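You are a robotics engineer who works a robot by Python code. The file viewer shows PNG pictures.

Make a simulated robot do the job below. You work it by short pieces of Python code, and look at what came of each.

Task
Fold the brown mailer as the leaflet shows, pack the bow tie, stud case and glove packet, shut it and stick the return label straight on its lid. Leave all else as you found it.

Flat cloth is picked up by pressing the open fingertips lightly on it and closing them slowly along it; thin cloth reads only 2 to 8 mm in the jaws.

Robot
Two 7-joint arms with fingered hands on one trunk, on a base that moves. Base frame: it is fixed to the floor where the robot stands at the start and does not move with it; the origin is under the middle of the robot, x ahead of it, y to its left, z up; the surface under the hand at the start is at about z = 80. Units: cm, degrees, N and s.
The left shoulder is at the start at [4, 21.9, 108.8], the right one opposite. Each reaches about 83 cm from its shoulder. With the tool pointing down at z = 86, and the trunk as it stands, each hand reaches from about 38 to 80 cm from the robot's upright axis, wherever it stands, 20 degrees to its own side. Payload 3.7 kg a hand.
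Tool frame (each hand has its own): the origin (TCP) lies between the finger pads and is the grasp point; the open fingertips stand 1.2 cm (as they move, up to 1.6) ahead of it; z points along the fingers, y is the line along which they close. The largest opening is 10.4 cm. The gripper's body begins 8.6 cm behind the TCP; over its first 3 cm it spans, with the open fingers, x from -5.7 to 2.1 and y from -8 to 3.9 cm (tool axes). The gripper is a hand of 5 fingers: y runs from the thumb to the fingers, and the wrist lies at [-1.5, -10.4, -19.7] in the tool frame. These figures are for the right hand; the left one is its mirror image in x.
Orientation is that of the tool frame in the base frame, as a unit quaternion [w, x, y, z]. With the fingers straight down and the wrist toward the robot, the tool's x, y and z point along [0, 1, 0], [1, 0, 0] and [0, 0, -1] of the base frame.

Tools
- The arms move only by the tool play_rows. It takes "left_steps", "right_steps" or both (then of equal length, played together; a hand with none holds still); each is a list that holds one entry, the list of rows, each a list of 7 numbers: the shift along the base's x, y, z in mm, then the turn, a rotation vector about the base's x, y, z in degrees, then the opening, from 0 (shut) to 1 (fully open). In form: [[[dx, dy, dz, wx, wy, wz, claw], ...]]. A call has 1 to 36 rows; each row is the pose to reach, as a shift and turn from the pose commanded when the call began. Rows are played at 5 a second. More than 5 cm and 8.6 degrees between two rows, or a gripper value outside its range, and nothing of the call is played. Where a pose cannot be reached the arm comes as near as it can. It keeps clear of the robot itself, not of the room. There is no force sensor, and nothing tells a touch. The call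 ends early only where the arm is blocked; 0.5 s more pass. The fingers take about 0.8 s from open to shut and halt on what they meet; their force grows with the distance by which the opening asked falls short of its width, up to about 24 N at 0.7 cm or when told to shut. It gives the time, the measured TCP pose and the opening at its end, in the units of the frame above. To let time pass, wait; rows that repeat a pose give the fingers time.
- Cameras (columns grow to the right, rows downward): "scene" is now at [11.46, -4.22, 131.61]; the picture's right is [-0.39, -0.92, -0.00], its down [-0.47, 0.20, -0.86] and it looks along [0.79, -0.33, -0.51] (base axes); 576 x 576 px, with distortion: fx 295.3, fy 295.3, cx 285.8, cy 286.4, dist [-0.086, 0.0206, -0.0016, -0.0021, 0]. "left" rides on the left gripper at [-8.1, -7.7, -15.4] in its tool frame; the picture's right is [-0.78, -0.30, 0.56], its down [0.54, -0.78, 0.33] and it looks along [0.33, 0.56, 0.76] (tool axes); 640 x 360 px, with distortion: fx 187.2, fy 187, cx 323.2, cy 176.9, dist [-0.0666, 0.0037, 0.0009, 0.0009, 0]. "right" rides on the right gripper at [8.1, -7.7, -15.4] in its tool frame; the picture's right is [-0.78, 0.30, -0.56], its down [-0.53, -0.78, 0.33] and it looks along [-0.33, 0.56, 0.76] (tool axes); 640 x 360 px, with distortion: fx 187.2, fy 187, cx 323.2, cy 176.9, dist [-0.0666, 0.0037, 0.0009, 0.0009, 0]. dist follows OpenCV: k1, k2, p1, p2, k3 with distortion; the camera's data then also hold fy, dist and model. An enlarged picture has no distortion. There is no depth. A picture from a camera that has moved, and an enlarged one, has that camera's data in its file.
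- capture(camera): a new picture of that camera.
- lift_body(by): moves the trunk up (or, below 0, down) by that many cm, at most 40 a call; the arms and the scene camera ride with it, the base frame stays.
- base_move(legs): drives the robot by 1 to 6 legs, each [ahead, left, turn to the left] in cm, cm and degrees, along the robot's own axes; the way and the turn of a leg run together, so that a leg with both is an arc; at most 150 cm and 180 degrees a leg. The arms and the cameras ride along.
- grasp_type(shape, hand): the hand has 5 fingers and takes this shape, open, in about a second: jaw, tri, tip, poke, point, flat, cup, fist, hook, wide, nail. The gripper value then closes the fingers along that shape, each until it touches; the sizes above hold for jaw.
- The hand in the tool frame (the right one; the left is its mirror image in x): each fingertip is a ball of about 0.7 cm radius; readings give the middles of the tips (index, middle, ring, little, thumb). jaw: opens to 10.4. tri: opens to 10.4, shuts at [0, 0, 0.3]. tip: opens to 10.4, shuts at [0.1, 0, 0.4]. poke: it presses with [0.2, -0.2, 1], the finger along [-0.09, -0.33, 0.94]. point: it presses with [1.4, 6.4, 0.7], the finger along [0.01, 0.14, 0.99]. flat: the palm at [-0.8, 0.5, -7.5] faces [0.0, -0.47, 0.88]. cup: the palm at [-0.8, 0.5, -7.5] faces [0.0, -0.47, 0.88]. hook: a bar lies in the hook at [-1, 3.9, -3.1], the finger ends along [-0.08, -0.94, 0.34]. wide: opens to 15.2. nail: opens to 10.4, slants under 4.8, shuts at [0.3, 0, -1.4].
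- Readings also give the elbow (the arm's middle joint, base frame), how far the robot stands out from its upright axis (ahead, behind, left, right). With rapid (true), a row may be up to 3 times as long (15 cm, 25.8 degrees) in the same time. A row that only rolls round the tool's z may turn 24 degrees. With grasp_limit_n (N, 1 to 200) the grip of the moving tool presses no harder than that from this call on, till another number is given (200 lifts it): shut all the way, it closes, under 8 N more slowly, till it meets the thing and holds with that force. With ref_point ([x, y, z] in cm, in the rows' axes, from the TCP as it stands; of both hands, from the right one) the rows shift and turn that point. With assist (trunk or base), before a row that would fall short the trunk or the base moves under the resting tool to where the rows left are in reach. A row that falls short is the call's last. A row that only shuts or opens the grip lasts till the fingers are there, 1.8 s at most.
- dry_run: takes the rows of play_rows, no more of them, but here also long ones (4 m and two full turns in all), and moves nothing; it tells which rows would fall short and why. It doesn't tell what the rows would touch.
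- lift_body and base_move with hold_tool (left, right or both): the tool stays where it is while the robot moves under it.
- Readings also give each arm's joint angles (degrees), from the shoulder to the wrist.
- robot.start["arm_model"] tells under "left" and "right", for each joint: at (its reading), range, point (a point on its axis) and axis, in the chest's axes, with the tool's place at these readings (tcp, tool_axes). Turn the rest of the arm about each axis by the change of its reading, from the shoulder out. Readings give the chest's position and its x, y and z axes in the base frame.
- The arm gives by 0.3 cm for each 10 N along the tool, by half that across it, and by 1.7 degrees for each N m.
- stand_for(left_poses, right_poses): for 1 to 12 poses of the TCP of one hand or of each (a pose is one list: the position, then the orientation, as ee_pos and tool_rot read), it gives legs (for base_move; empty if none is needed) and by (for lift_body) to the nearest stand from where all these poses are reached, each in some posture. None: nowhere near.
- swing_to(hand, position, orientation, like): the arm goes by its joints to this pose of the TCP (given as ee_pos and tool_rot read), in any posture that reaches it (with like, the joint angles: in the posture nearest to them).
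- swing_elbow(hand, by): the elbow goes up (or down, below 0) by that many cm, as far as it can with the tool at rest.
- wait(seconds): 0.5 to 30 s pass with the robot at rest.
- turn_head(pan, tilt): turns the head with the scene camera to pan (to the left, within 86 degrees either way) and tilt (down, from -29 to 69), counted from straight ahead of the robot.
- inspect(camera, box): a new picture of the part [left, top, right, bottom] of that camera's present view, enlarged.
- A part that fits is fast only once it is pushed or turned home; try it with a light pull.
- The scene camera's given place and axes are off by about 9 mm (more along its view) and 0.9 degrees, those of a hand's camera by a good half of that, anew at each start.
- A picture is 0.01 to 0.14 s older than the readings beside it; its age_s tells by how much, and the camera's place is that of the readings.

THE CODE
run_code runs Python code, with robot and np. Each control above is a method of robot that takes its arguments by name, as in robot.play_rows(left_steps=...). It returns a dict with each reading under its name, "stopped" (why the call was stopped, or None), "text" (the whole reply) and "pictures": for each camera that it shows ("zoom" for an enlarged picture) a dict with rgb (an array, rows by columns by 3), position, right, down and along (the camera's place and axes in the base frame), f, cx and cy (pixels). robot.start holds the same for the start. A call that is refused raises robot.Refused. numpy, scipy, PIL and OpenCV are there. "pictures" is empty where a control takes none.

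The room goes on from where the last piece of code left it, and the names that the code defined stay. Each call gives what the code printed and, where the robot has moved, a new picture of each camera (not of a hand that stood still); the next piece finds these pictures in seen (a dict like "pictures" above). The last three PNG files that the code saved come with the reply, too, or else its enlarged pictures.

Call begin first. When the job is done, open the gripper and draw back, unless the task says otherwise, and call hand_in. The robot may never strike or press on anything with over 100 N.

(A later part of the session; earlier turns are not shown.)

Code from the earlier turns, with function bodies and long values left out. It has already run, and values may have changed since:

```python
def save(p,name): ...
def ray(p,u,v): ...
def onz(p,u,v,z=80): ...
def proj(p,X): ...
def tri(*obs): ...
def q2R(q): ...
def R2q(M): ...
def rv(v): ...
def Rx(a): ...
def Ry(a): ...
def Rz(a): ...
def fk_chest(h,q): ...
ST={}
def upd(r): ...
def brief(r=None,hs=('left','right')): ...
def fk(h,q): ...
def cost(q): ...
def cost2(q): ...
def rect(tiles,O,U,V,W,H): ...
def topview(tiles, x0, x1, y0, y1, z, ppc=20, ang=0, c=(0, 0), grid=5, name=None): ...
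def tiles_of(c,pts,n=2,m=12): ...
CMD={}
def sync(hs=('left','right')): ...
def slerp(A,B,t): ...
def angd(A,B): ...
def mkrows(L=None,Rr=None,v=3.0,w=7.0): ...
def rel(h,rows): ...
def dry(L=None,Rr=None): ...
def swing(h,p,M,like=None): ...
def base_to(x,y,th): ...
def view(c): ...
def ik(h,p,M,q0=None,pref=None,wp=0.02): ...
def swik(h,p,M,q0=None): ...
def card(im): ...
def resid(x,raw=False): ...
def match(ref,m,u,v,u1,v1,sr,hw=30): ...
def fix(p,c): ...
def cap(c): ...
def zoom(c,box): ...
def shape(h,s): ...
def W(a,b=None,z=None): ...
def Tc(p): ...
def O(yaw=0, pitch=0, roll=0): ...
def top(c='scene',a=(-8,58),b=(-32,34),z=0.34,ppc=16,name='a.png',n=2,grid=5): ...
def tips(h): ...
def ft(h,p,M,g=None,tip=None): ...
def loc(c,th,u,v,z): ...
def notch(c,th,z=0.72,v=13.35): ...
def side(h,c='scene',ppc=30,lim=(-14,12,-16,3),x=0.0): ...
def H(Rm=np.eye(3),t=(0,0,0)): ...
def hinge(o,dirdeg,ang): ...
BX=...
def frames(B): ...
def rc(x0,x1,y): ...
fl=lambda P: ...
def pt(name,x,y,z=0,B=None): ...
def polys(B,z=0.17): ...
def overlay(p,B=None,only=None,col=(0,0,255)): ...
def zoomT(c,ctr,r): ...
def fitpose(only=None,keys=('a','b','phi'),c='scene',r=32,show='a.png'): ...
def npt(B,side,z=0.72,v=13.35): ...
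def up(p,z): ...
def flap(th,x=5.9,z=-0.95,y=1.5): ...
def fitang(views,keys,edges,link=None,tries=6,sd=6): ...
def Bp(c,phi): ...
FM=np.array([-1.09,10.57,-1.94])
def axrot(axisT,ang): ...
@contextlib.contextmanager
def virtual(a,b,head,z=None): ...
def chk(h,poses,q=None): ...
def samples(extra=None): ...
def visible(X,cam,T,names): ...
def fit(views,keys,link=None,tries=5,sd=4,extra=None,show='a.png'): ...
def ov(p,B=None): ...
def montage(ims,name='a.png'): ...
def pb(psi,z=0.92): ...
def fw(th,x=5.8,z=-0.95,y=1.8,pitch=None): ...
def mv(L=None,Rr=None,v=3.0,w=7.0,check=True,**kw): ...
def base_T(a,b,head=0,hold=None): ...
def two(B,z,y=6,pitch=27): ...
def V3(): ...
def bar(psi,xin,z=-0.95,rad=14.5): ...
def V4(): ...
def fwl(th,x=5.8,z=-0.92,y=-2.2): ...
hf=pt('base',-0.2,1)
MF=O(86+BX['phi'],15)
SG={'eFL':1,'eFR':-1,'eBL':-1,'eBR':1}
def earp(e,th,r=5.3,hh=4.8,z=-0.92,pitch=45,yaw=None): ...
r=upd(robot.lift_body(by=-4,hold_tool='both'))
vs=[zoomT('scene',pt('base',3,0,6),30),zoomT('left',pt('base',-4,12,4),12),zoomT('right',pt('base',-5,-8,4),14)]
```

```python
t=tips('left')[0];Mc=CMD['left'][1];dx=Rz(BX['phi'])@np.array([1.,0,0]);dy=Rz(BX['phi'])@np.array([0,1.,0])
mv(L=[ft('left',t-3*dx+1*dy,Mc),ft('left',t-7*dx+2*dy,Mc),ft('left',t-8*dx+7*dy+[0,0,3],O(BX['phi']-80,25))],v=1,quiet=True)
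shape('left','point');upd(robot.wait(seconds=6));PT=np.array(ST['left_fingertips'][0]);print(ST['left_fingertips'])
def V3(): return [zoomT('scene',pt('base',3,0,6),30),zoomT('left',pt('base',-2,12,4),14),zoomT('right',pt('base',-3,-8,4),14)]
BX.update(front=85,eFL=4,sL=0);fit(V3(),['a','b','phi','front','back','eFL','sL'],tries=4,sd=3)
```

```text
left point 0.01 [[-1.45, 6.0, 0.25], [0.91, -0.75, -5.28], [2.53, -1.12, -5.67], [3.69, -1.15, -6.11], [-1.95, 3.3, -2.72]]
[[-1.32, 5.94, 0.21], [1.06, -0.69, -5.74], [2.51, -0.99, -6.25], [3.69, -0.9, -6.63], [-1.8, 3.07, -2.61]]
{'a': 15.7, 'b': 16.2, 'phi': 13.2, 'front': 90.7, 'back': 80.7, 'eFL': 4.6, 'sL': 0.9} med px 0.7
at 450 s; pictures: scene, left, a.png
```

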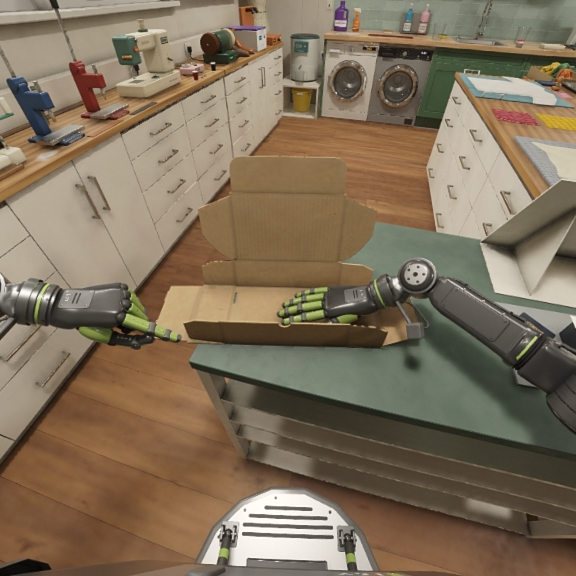

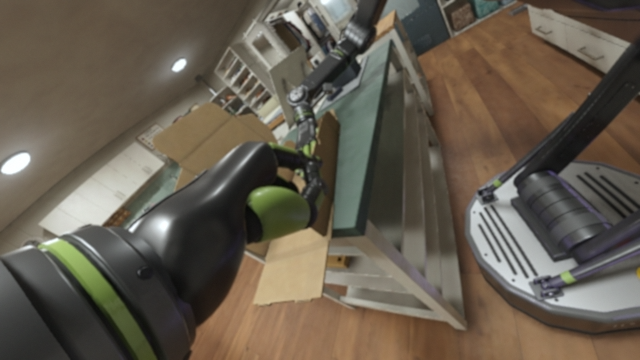

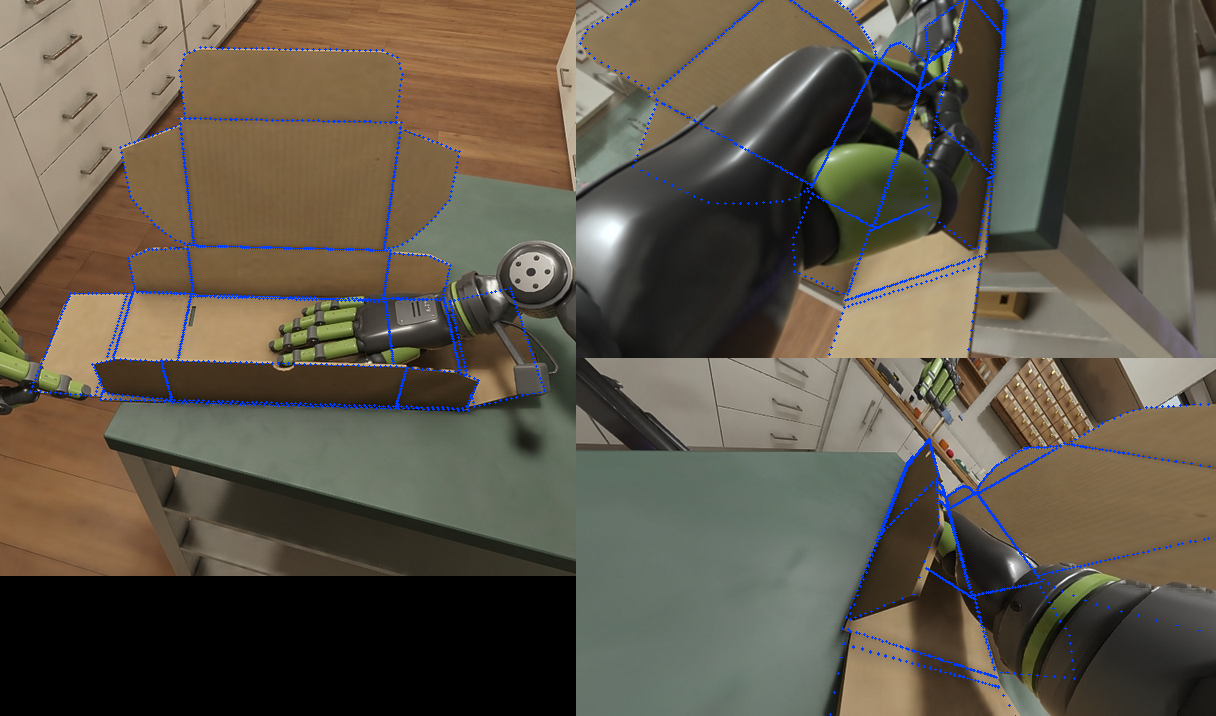

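```python
PTS={'left':PT,'right':PT*np.array([-1,1,1])}
def earp(e,th,r=5.5,hh=1.6,z=-0.92,pitch=24,yaw=None):
    wl='front' if e[1]=='F' else 'back';B=dict(BX);B[e]=th;B[wl]=min(92,BX[wl]+6*np.cos(np.radians(th))*np.clip(th/30,0,1))
    h='left' if e[2]=='L' else 'right';s=-1 if h=='left' else 1
    k=np.clip(th/100,0,1)
    if yaw is None: yaw=(92-14*k) if e[1]=='B' else (76+10*k)
    return ft(h,pt(e,r,SG[e]*hh,z,B),O(BX['phi']+s*yaw,pitch),tip=PTS[h])
mv(Rr=[ft('right',up(hf,0.1),MF,tip=FM)],L=[earp('eFL',0,7,4,-3),earp('eFL',0,z=-2)],v=1.5)
mv(L=[earp('eFL',t) for t in range(0,61,4)],v=1)
vs=V3();BX.update(front=94,eFL=50);fit(vs,['a','b','phi','front','eFL','sL'],tries=4,sd=4)
```

```text
l at [46.81 33.82 79.59] err [ 0.15 -0.13  0.02] rot 0.1 gap 0.01 q [  8  58 -14 102 114 -64 -72]
r at [57.53  3.58 75.9 ] err [ 0.22 -0.04  0.41] rot 1.4 gap 0.0 q [ 51  36 -62  83 106 -58 -66]
l at [53.8  32.41 79.44] err [ 0.05 -0.24  0.05] rot 0.3 gap 9.61 q [ 29  46 -24  83 109 -76 -74]
{'a': 15.7, 'b': 16.1, 'phi': 13.2, 'front': 89.7, 'eFL': 46.7, 'sL': 0.4} med px 0.63
at 456 s; pictures: scene, left, a.png
```

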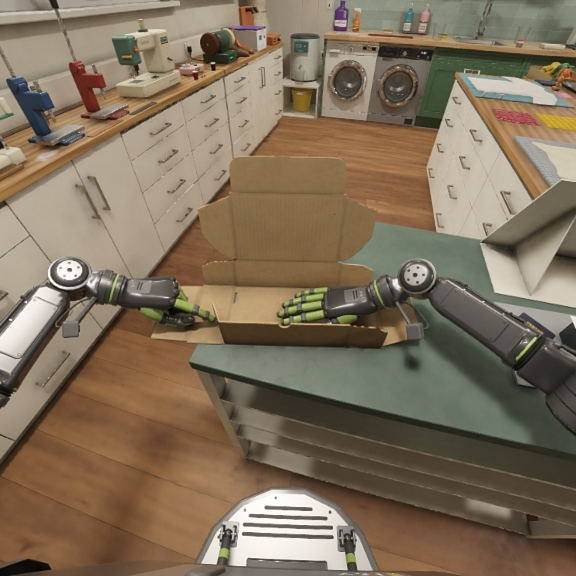

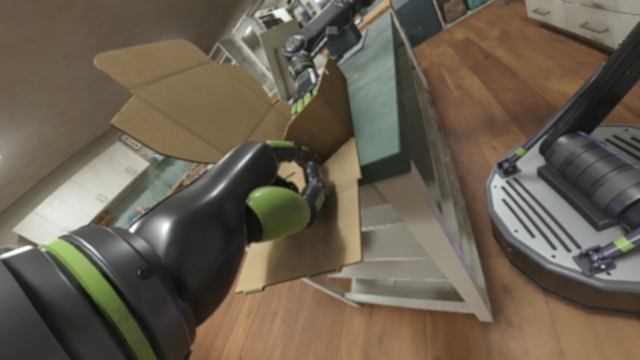

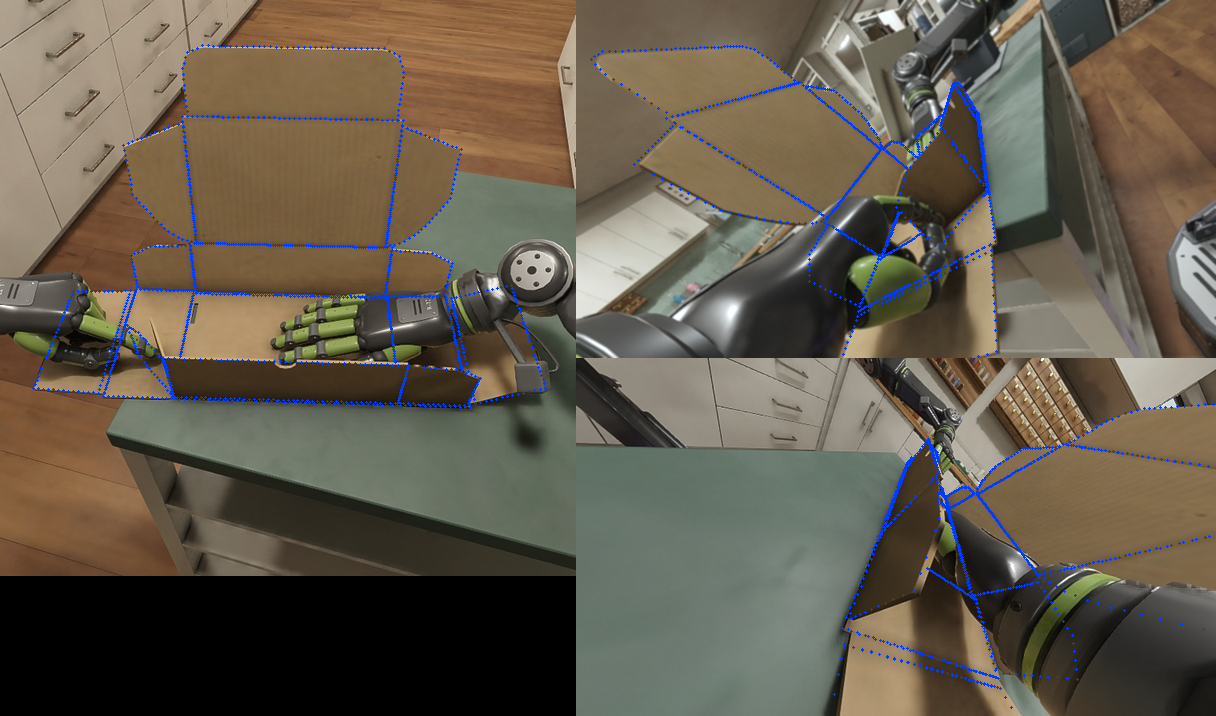

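```python
BX.update(front=89)
mv(L=[earp('eFL',t) for t in range(64,125,4)],v=1)
upd(robot.wait(seconds=4));vh=V3()
mv(L=[earp('eFL',t) for t in range(118,63,-6)]+[earp('eFL',64,5.5,1.8,-3)],v=1)
upd(robot.wait(seconds=1));vs=V3()
BX.update(eFL=122,front=86);fit(vh,['front','eFL'],tries=4,sd=3,show='b.png')
BX.update(eFL=92);fit(vs,['a','b','phi','front','eFL','back'],tries=4,sd=3)
```

```text
l at [55.44 26.74 79.93] err [ 0.13 -0.09  0.  ] rot 0.3 gap 9.61 q [ 35  40 -30  83 106 -76 -71]
l at [53.01 34.02 79.68] err [ 0.02 -0.09  0.04] rot 0.2 gap 9.61 q [ 28  48 -23  83 111 -78 -76]
{'front': 87.1, 'eFL': 128.2} med px 0.62
{'a': 15.6, 'b': 16.2, 'phi': 13.2, 'front': 87.8, 'eFL': 97.0, 'back': 80.6} med px 0.6
at 468 s; pictures: scene, left, b.png, a.png
```

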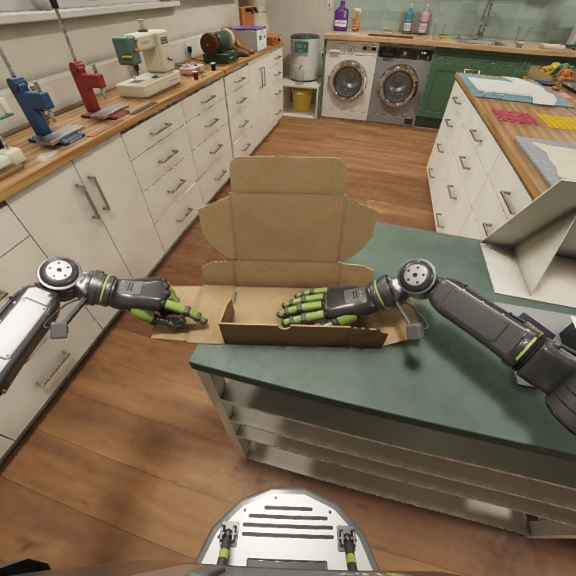

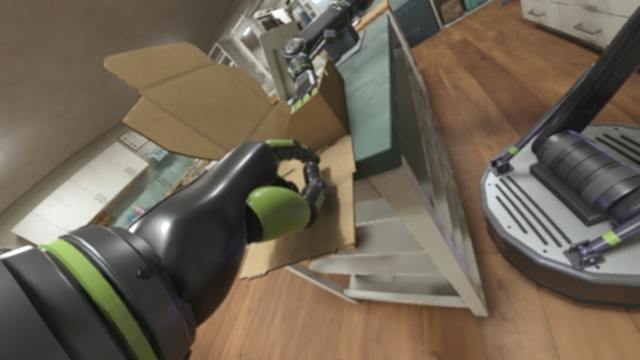

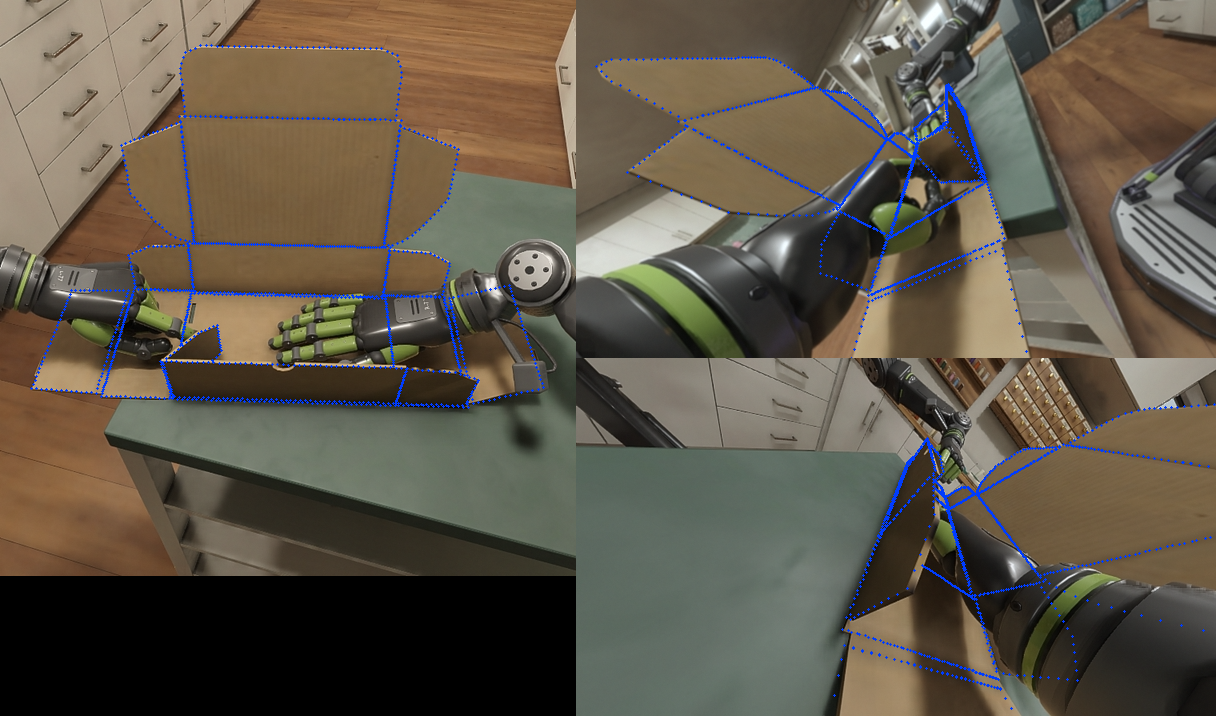

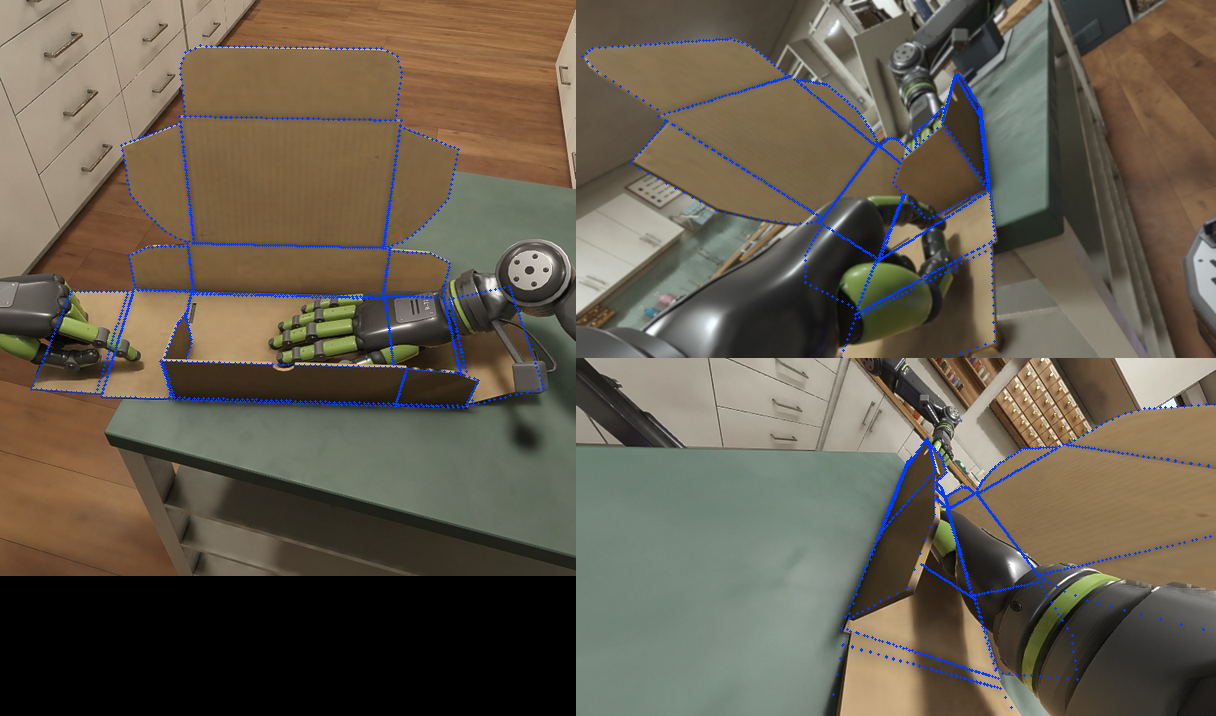

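```python
def Bq(x,y,z): return pt('base',x,y,z-0.17)
ML=O(BX['phi']-90,24)
mv(L=[ft('left',Bq(-3,22,3.5),ML,tip=PT),ft('left',Bq(10,22,3.5),ML,tip=PT),earp('eBL',0,z=-1.8)],v=2)
mv(L=[earp('eBL',t) for t in range(0,121,4)],v=1)
upd(robot.wait(seconds=4));vh=V3()
mv(L=[earp('eBL',t) for t in range(114,63,-6)]+[earp('eBL',64,5.5,1.8,-3)],v=1)
upd(robot.wait(seconds=1));vs=V3()
BX.update(eBL=122,eFL=92);fit(vh,['back','eBL','eFL'],tries=3,sd=3,show='b.png')
BX.update(eBL=92);fit(vs,['a','b','phi','front','eFL','back','eBL'],tries=3,sd=3)
```

```text
DRY: left hand would fall short: row 9, 10, 11, 12, 13 (row 9: the arm is stretched; short by 2.0 cm and 0.0 degrees; no clear posture reaches the last pose from here; it does with the base 10.0 cm ahead and 0.0 to the left; it does with the tool turned by [22.0, -18.0, 9.0] degrees about the base axes; with assist the robot looks for a place from which the rows are in reach)
left fingertips at the last pose, as now bent (base frame): [[66.0, 29.9, 81.8], [67.9, 38.6, 84.2], [69.3, 39.2, 84.6], [70.5, 39.3, 84.9], [65.4, 33.8, 83.0]]
Traceback (most recent call last):
  File "code71", line 3, in <module>
    mv(L=[ft('left',Bq(-3,22,3.5),ML,tip=PT),ft('left',Bq(10,22,3.5),ML,tip=PT),earp('eBL',0,z=-1.8)],v=2)
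    ~~^^^^^^^^^^^^^^^^^^^^^^^^^^^^^^^^^^^^^^^^^^^^^^^^^^^^^^^^^^^^^^^^^^^^^^^^^^^^^^^^^^^^^^^^^^^^^^^^^^^^
  File "code57", line 6, in mv
    if 'every row is in reach' not in r['text']: print('DRY:',r['text'][:700]);raise RuntimeError('not in reach, nothing moved')
                                                                               ^^^^^^^^^^^^^^^^^^^^^^^^^^^^^^^^^^^^^^^^^^^^^^^^^
RuntimeError: not in reach, nothing moved
at 468 s; pictures: scene
```

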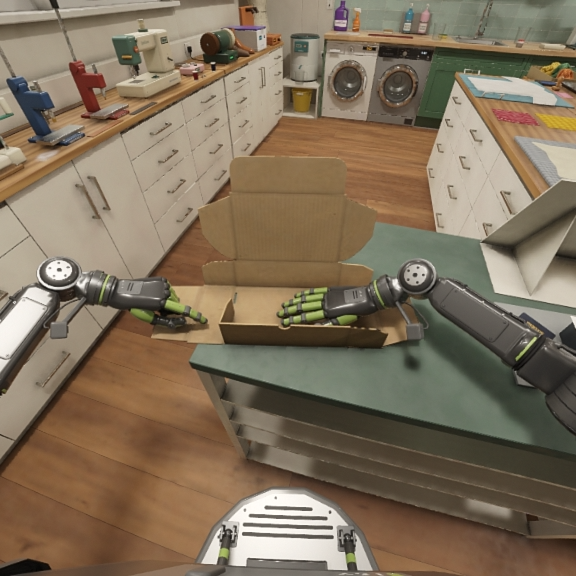

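```python
base_T(-32,12,0,'both');upd(robot.turn_head(pan=8,tilt=48))
mv(Rr=[ft('right',up(hf,0.15),MF,tip=FM)],v=1)
mv(L=[ft('left',Bq(-3,22,3.5),ML,tip=PT),ft('left',Bq(10,22,3.5),ML,tip=PT),earp('eBL',0,z=-1.8)],v=2)
mv(L=[earp('eBL',t) for t in range(0,121,4)],v=1)
upd(robot.wait(seconds=4));vh=V3()
mv(L=[earp('eBL',t) for t in range(114,63,-6)]+[earp('eBL',64,5.5,1.8,-3)],v=1)
upd(robot.wait(seconds=1));vs=V3()
BX.update(eBL=122,eFL=92);fit(vh,['a','b','phi','back','eBL','eFL'],tries=3,sd=3,show='b.png')
BX.update(eBL=92);fit(vs,['a','b','phi','front','eFL','back','eBL'],tries=3,sd=3)
```

```text
base None [-31.94  12.37] -0.5
r at [57.4   3.62 75.86] err [ 0.09 -0.    0.32] rot 1.3 gap 0.0 q [ 55  28 -63  72 110 -70 -77]
l at [66.93 35.77 79.22] err [-0.06  0.05 -0.01] rot 0.4 gap 9.61 q [ 42  42 -26  59 108 -84 -84]
l at [59.62 27.66 80.66] err [ 0.06 -0.05  0.03] rot 0.4 gap 0.0 q [ 21  51 -23 101 100 -54 -54]
l at [60.72 34.72 80.08] err [-0.02 -0.16 -0.08] rot 0.2 gap 9.6 q [ 21  53 -18  88 111 -67 -70]
{'a': 15.4, 'b': 16.1, 'phi': 13.9, 'back': 80.3, 'eBL': 126.9, 'eFL': 96.9} med px 0.7
{'a': 15.5, 'b': 16.1, 'phi': 13.9, 'front': 87.3, 'eFL': 96.9, 'back': 80.0, 'eBL': 96.2} med px 0.62
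at 492 s; pictures: scene, left, b.png, a.png
```

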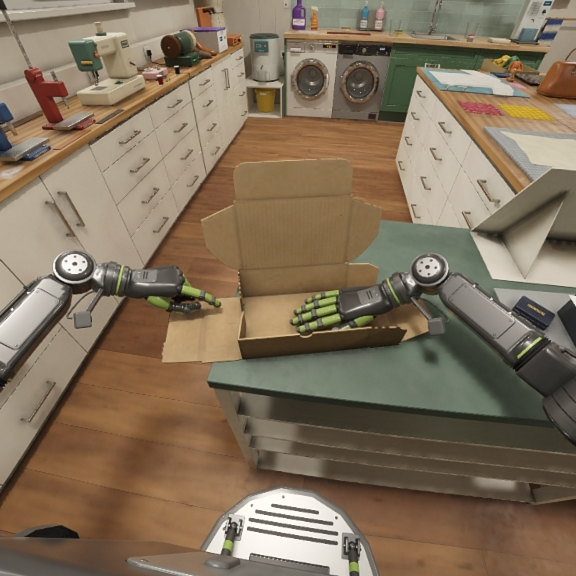

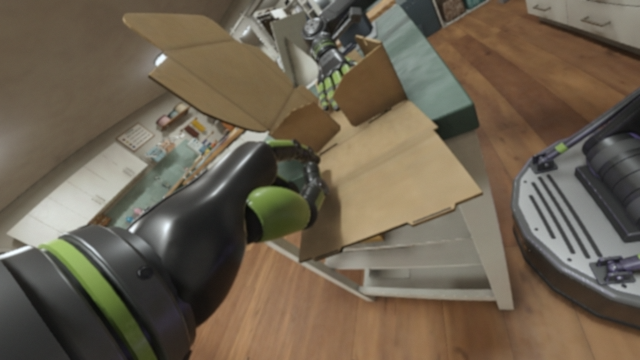

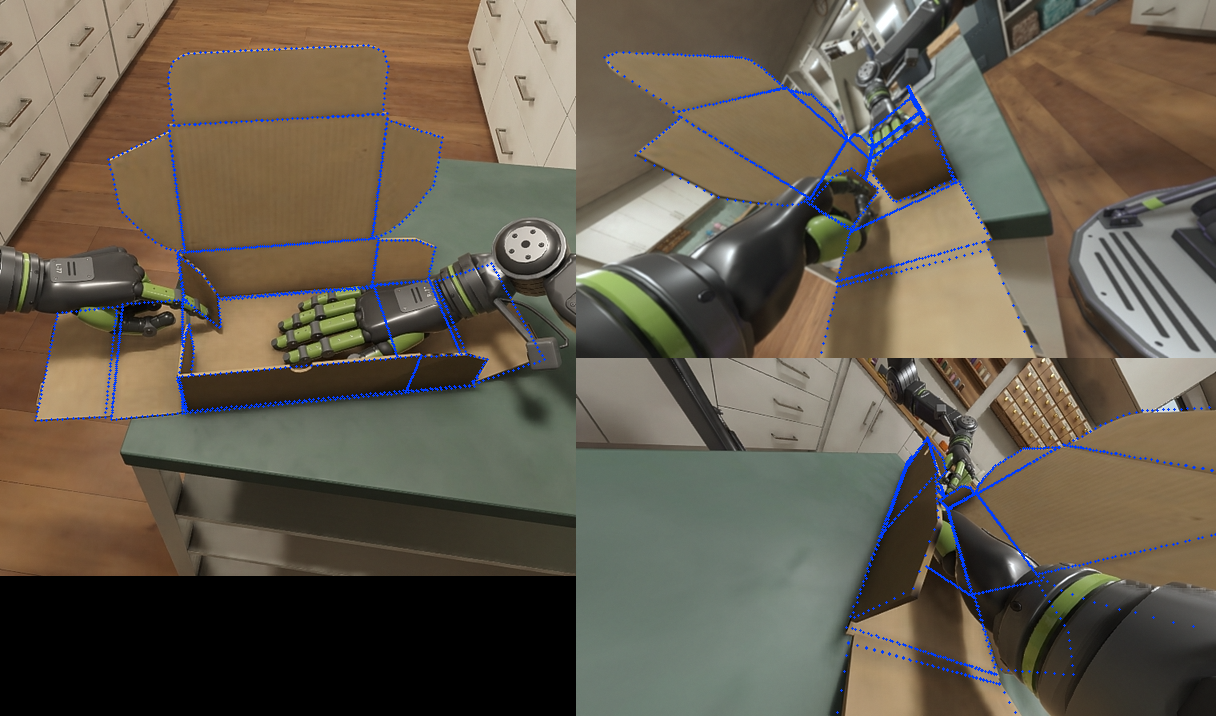

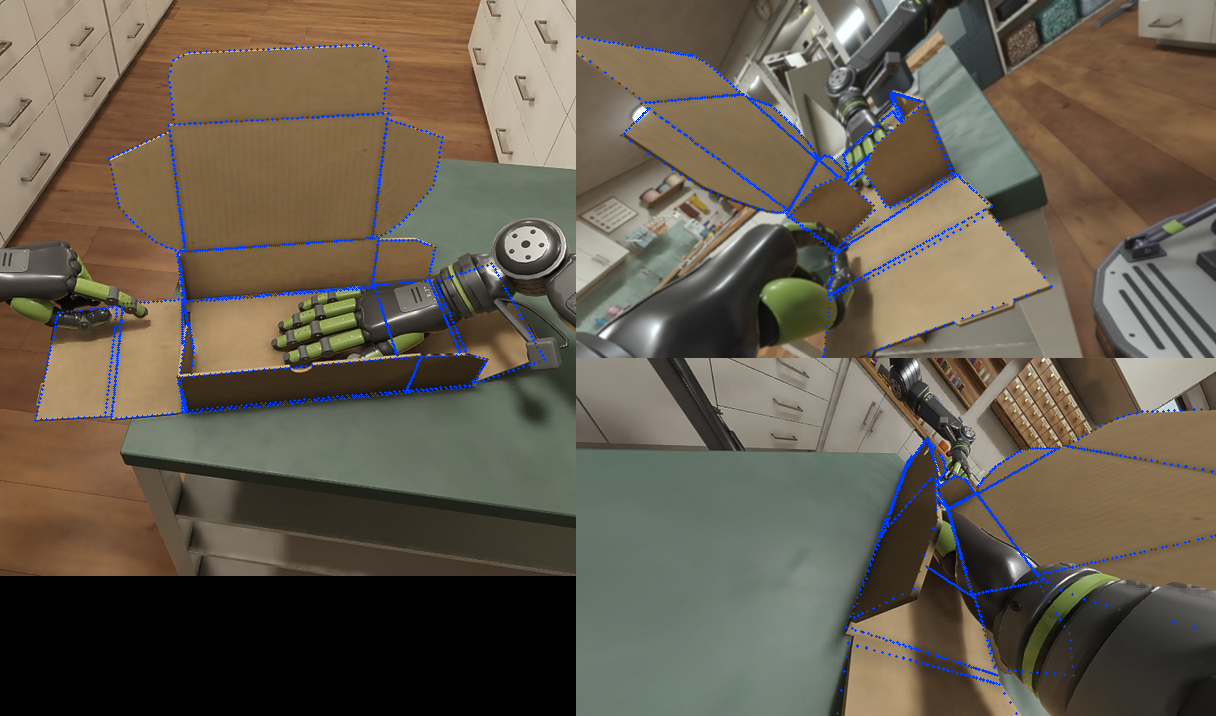

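```python
ML=O(BX['phi']-75,22)
mv(L=[ft('left',Bq(1,20,11),O(BX['phi']-75,24),tip=PT)],quiet=True)
shape('left','poke');upd(robot.wait(seconds=0.6))
def eari(e,th,z=0.88,hh=4.9,r=5.2): 
    h='left' if e[2]=='L' else 'right';s=-1 if h=='left' else 1
    return ft(h,pt(e,r,SG[e]*hh,z,dict(BX,**{e:th})),O(BX['phi']+s*72,20))
def hi(a,dz): return (a[0]+[0,0,dz],a[1],a[2])
for e in ('eFL','eBL'):
    mv(L=[hi(eari(e,108),4),eari(e,108)],v=1.5,quiet=True)
    mv(L=[eari(e,t) for t in (100,94,88,82,77,77,77,85,100,106)]+[hi(eari(e,106),4)],v=1,quiet=True)
mv(L=[ft('left',Bq(-2,22,12),O(BX['phi']-75,24))],quiet=True)
vs=V3();BX.update(eFL=90,eBL=90);fit(vs,['a','b','phi','front','eFL','back','eBL'],tries=4,sd=3)
```

```text
left poke 0.0 [[-0.16, 0.36, 0.34], [0.86, -0.39, -4.17], [2.57, -0.69, -5.25], [3.86, -0.89, -5.56], [-1.13, 0.08, -3.96]]
{'a': 15.4, 'b': 16.1, 'phi': 13.8, 'front': 87.7, 'eFL': 94.6, 'back': 79.8, 'eBL': 85.5} med px 0.73
at 510 s; pictures: scene, left, a.png
```

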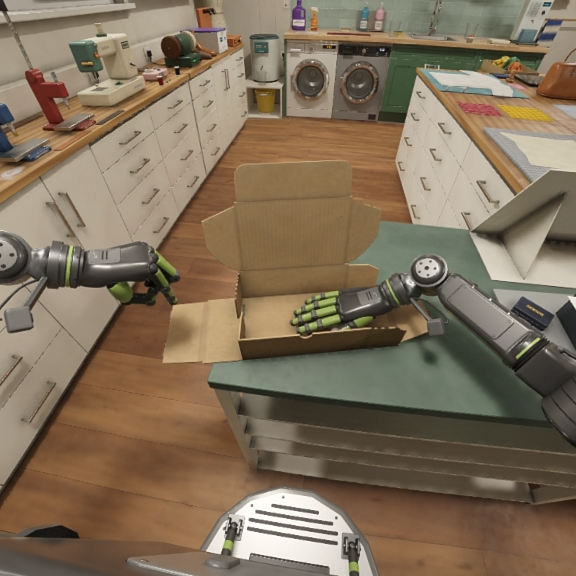

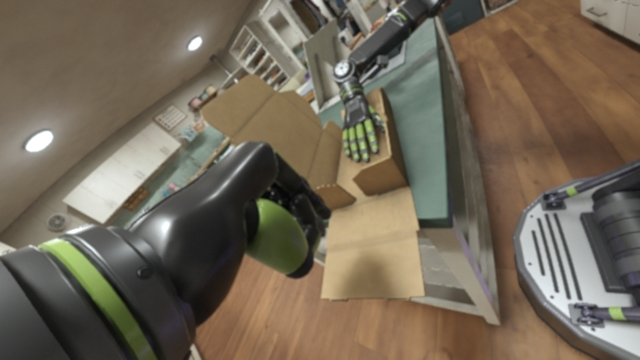

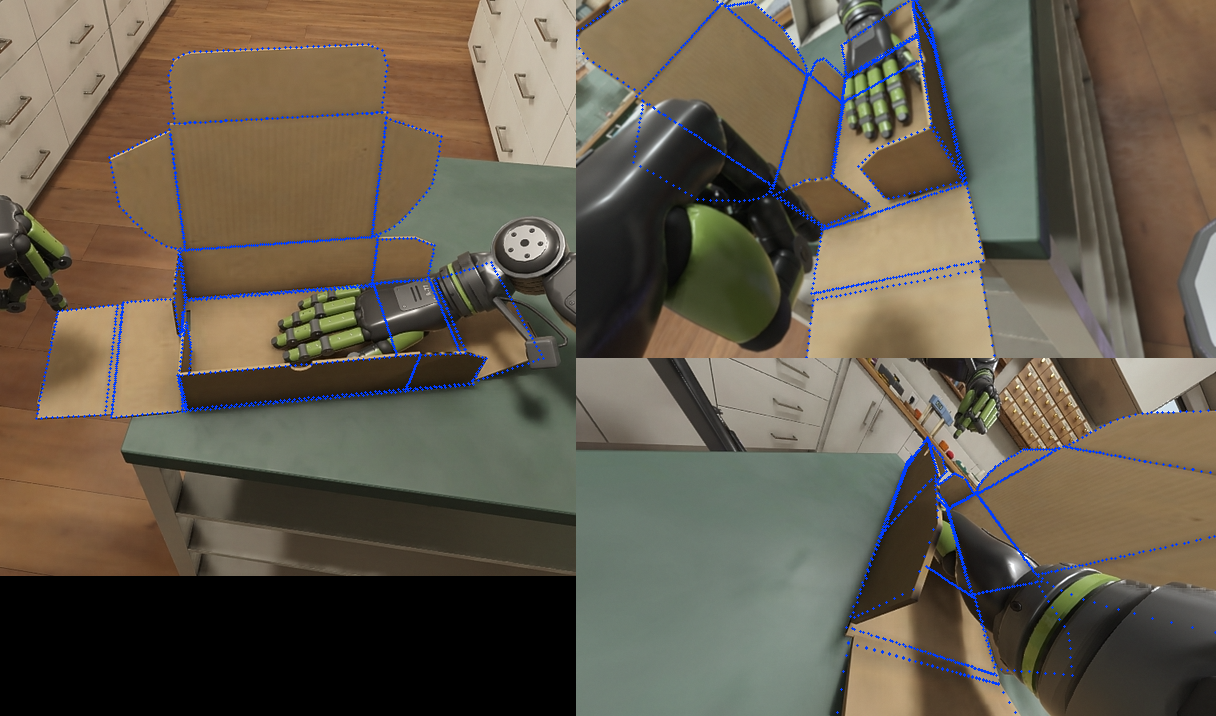

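```python
e='eFL'
mv(L=[hi(eari(e,106),4),eari(e,106)],v=1.5,quiet=True)
mv(L=[eari(e,t) for t in (100,94,88,82,76,70,70,70,70,80,90,100,106)]+[hi(eari(e,106),4)],v=1,quiet=True)
mv(L=[ft('left',Bq(-2,22,12),O(BX['phi']-75,24))],quiet=True)
vs=V3();BX.update(eFL=89);fit(vs,['eFL','eBL','front'],tries=4,sd=3)
mv(Rr=[ft('right',up(hf,12),MF,tip=FM),ft('right',Bq(-2,-16,14),O(75+BX['phi'],15),tip=FM)],quiet=True)
shape('right','point');shape('left','flat');upd(robot.wait(seconds=1));PTS['right']=np.array(ST['right_fingertips'][0]);FML=np.array(ST['left_fingertips'][1]);print(PTS,ST['left_fingertips'])
```

```text
{'eFL': 95.1, 'eBL': 85.5, 'front': 87.8} med px 0.71
right point 0.0 [[1.52, 6.79, -0.22], [-0.99, -0.77, -5.17], [-2.41, -1.08, -5.64], [-3.79, -1.0, -6.23], [1.77, 3.32, -2.63]]
left flat 9.61 [[-1.04, 9.25, -2.15], [1.11, 10.23, -1.59], [3.2, 9.04, -1.63], [5.55, 7.11, -3.15], [-4.44, 5.35, -4.61]]
{'left': array([-1.32,  5.94,  0.21]), 'right': array([1.35, 6.15, 0.04])} [[-1.18, 9.58, -2.57], [1.01, 10.58, -1.96], [3.26, 9.79, -2.44], [5.38, 7.61, -3.68], [-4.1, 5.65, -4.65]]
at 523 s; pictures: scene, right, left, a.png
```

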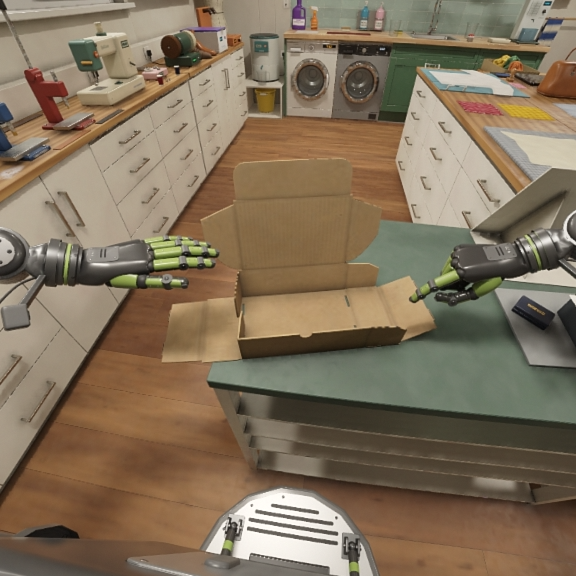

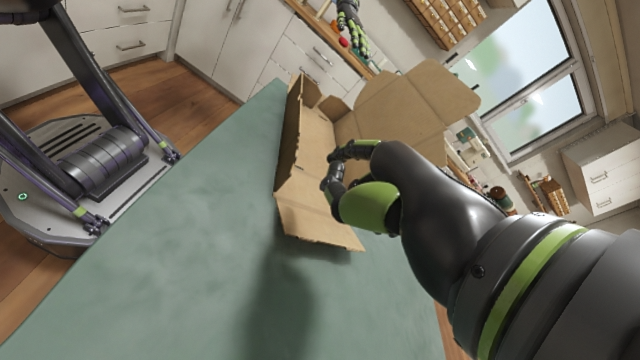

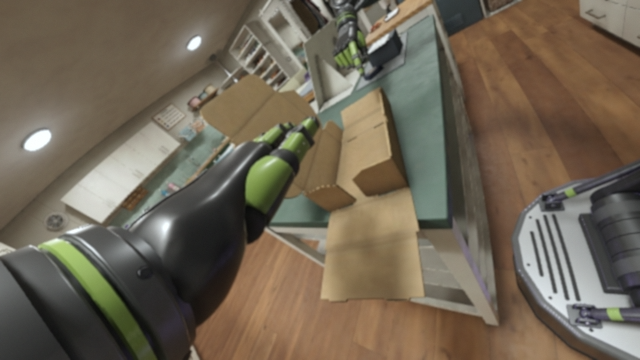

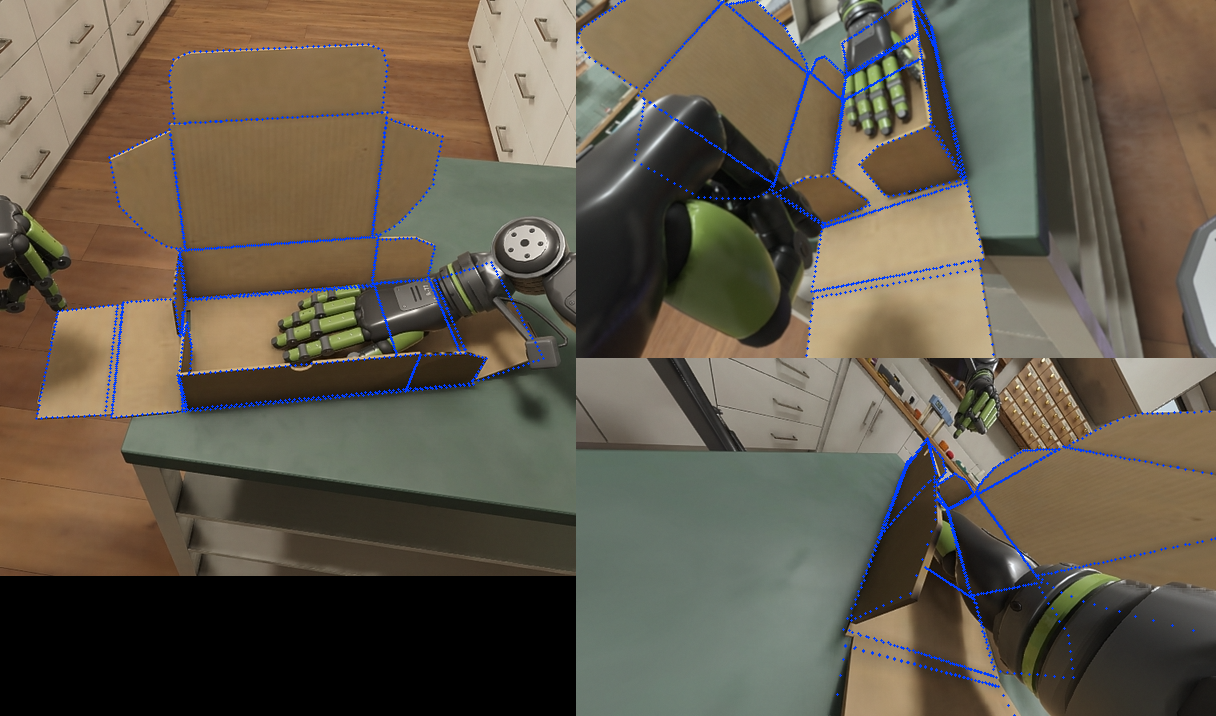

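```python
hl=pt('base',0,-4);MFL=O(-88+BX['phi'],-9)
for pos in [(-32,12,0),(-32,3,13),(-32,-2,20)]:
  with virtual(*pos):
    print(pos);chk('left',[ft('left',up(hl,1),MFL,tip=FML)],ST['left_joint angles']);chk('right',[earp('eFR',0,z=-2),earp('eBR',0,z=-2),ft('right',Bq(10,-22,5),O(90+BX['phi'],24),tip=PTS['right'])],ST['right_joint angles'])
```

```text
(-32, 12, 0)
l [ 43  29 -40 103  64 -91 -24] 0.0 0.0 elbow [-8. 48. 10.] wrist [12. 30. 22.]
r [ 27  42 -20  86 106 -84 -75] 0.0 0.0 elbow [-16. -31.   9.] wrist [ 13. -26.  13.]
r [  73   11  -48    8  106  -91 -113] 3.35 11.8 elbow [  2. -14.  22.] wrist [ 30. -19.  15.]
r [  76   15  -41    8   99  -94 -112] 3.71 13.0 elbow [  2. -17.  24.] wrist [ 30. -23.  19.]
(-32, 3, 13)
l [ 49  22 -41  90  68 -93 -41] 0.0 0.0 elbow [-13.  41.  11.] wrist [12. 30. 22.]
r [ 14  59 -23 103 114 -59 -69] 0.0 0.0 elbow [-12. -42.  14.] wrist [ 13. -26.  13.]
r [  70   16  -28    8   90  -94 -109] 1.11 3.9 elbow [  7. -19.  21.] wrist [ 36. -20.  13.]
r [  73   21  -18    8   81  -98 -108] 1.21 4.2 elbow [  8. -21.  23.] wrist [ 36. -25.  17.]
(-32, -2, 20)
l [ 53  18 -41  80  69 -95 -51] 0.0 0.0 elbow [-15.  37.  12.] wrist [12. 30. 22.]
r [  5  61 -18 110 111 -51 -64] 0.0 0.0 elbow [ -8. -46.  14.] wrist [ 13. -26.  13.]
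r [  68   19  -10    9   75  -95 -107] 0.12 0.4 elbow [  9. -20.  21.] wrist [ 38. -20.  13.]
r [  71   23    5    9   61 -101 -106] 0.07 0.2 elbow [ 10. -23.  22.] wrist [ 39. -25.  16.]
at 523 s; pictures: none, as the robot has not moved
```

```python
mv(L=[ft('left',Bq(-1,10,13),O(-85+BX['phi'],0),tip=FML)],Rr=[ft('right',Bq(-12,-18,11),O(70+BX['phi'],24),tip=PTS['right'])],quiet=True)
base_T(-32,0,17,'both');upd(robot.turn_head(pan=0,tilt=48))
mv(L=[ft('left',up(hl,11),MFL,tip=FML),ft('left',up(hl,2.5),MFL,tip=FML)],Rr=[earp('eFR',0,6,5,-3),earp('eFR',0,z=-2)],v=2.5)
mv(L=[ft('left',up(hl,-0.1),MFL,tip=FML)],v=1);print(tips('left')[:,2])
mv(Rr=[earp('eFR',t) for t in range(0,61,4)],v=1)
def V3(): return [zoomT('scene',pt('base',3,0,6),30),zoomT('left',pt('base',-2,0,4),16),zoomT('right',pt('base',-2,-12,4),14)]
vs=V3();BX.update(eFR=62);fit(vs,['a','b','phi','front','eFR'],tries=3,sd=3)
```

```text
base None [-31.7   -0.26] 17.1
l at [55.98 19.02 82.18] err [ 0.02  0.23 -0.04] rot 0.3 gap 9.61 q [ 58  26 -52  86  79 -88 -44]
r at [ 51.04 -11.27  79.29] err [0.06 0.21 0.06] rot 0.1 gap 9.6 q [ 33  73 -55 109 131 -38 -77]
l at [55.91 18.96 80.01] err [-0.05  0.17  0.39] rot 1.2 gap 9.61 q [ 56  26 -52  85  78 -85 -46]
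[1.25 0.81 1.12 2.65 3.88]
r at [57.55 -8.61 79.27] err [-0.17  0.15  0.03] rot 0.2 gap 9.6 q [ 45  58 -58  91 127 -52 -76]
{'a': 15.5, 'b': 16.1, 'phi': 14.1, 'front': 88.9, 'eFR': 63.8} med px 0.56
at 540 s; pictures: scene, right, left, a.png
```

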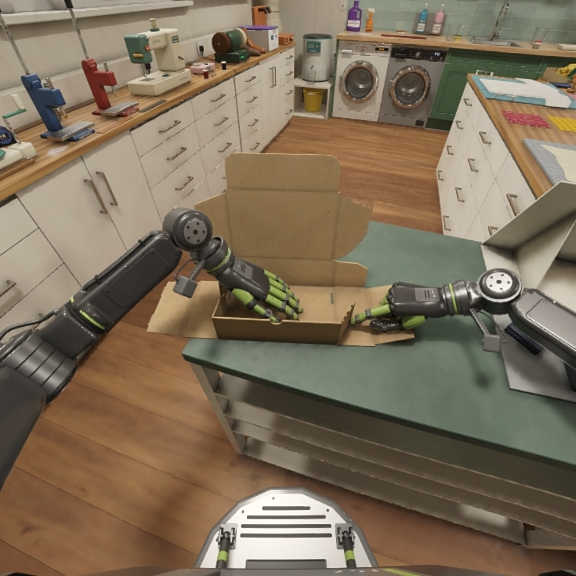

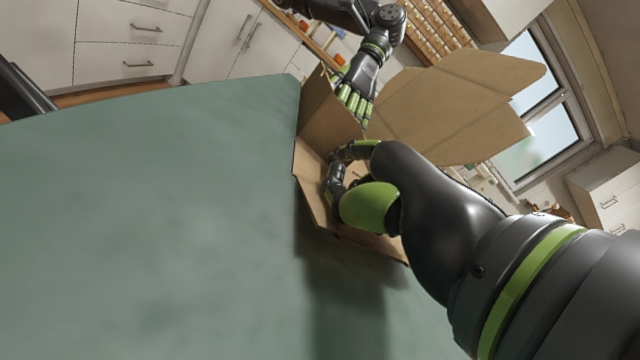

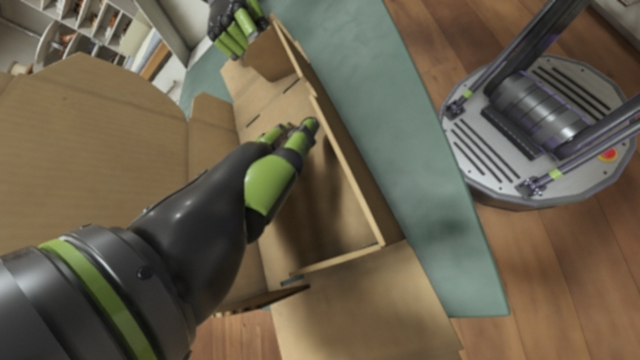

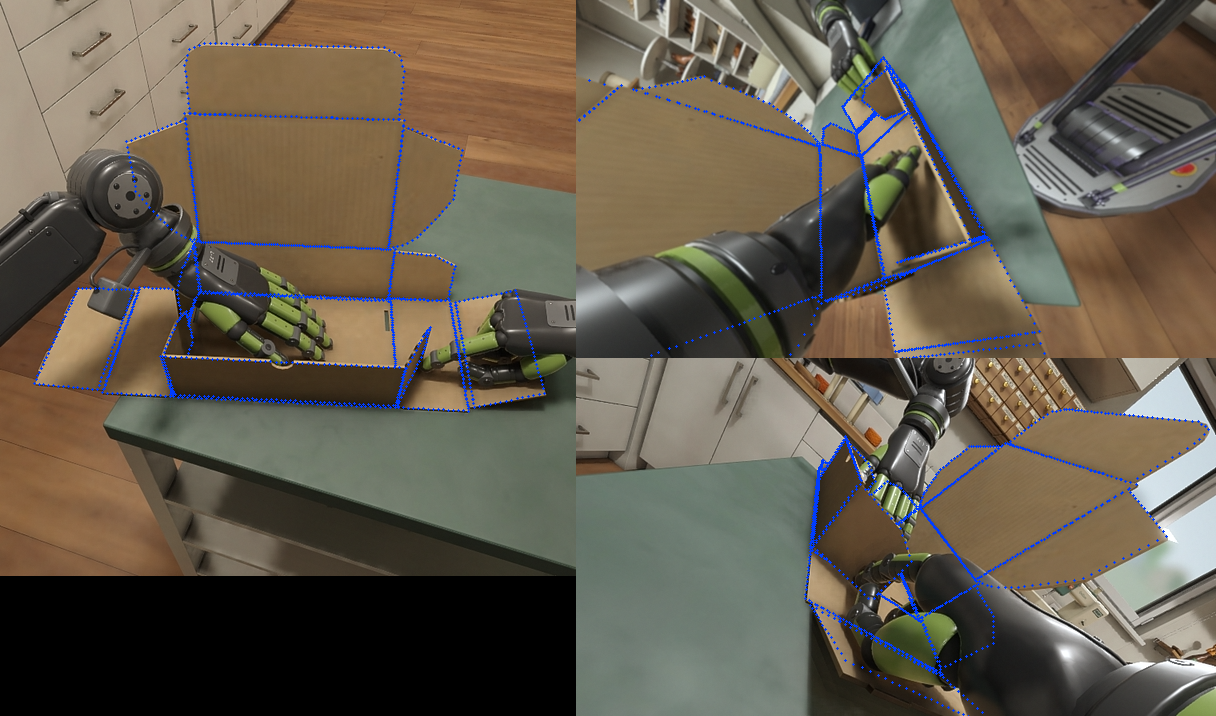

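```python
mv(Rr=[earp('eFR',t) for t in range(64,113,4)],v=1,quiet=True)
upd(robot.wait(seconds=4))
mv(Rr=[earp('eFR',t) for t in range(106,69,-6)]+[earp('eFR',70,5.5,2.5,-2)],v=1,quiet=True)
MR=O(BX['phi']+76,22);PR=PTS['right']
def eb(t,**k): return earp('eBR',t,yaw=77,pitch=22,**k)
mv(Rr=[ft('right',Bq(-2,-16,6),MR,tip=PR),ft('right',Bq(2,-21.5,6),MR,tip=PR),ft('right',Bq(10.3,-21.5,5),MR,tip=PR),eb(0,r=5.8,z=-1.8)],v=2)
mv(Rr=[eb(t,r=5.8-0.3*min(t/40,1)) for t in range(0,113,4)],v=1,quiet=True)
upd(robot.wait(seconds=4));vh=V3()
mv(Rr=[eb(t) for t in range(106,69,-6)]+[earp('eBR',70,5.5,2.5,-2,yaw=77),ft('right',Bq(0,-19,12),MR,tip=PR)],v=1,quiet=True)
vs=V3();BX.update(eFR=88,eBR=88);fit(vs,['a','b','phi','front','eFR','back','eBR','bR'],link={'iR':'bR'},tries=3,sd=3)
```

```text
r at [70.01 -9.71 79.25] err [-0.19  0.13  0.09] rot 0.3 gap 0.01 q [ 58  41 -57  56 122 -66 -81]
{'a': 15.6, 'b': 16.0, 'phi': 14.3, 'front': 88.6, 'eFR': 86.0, 'back': 82.1, 'eBR': 85.8, 'bR': 11.8} med px 0.58
at 568 s; pictures: scene, right, a.png
```

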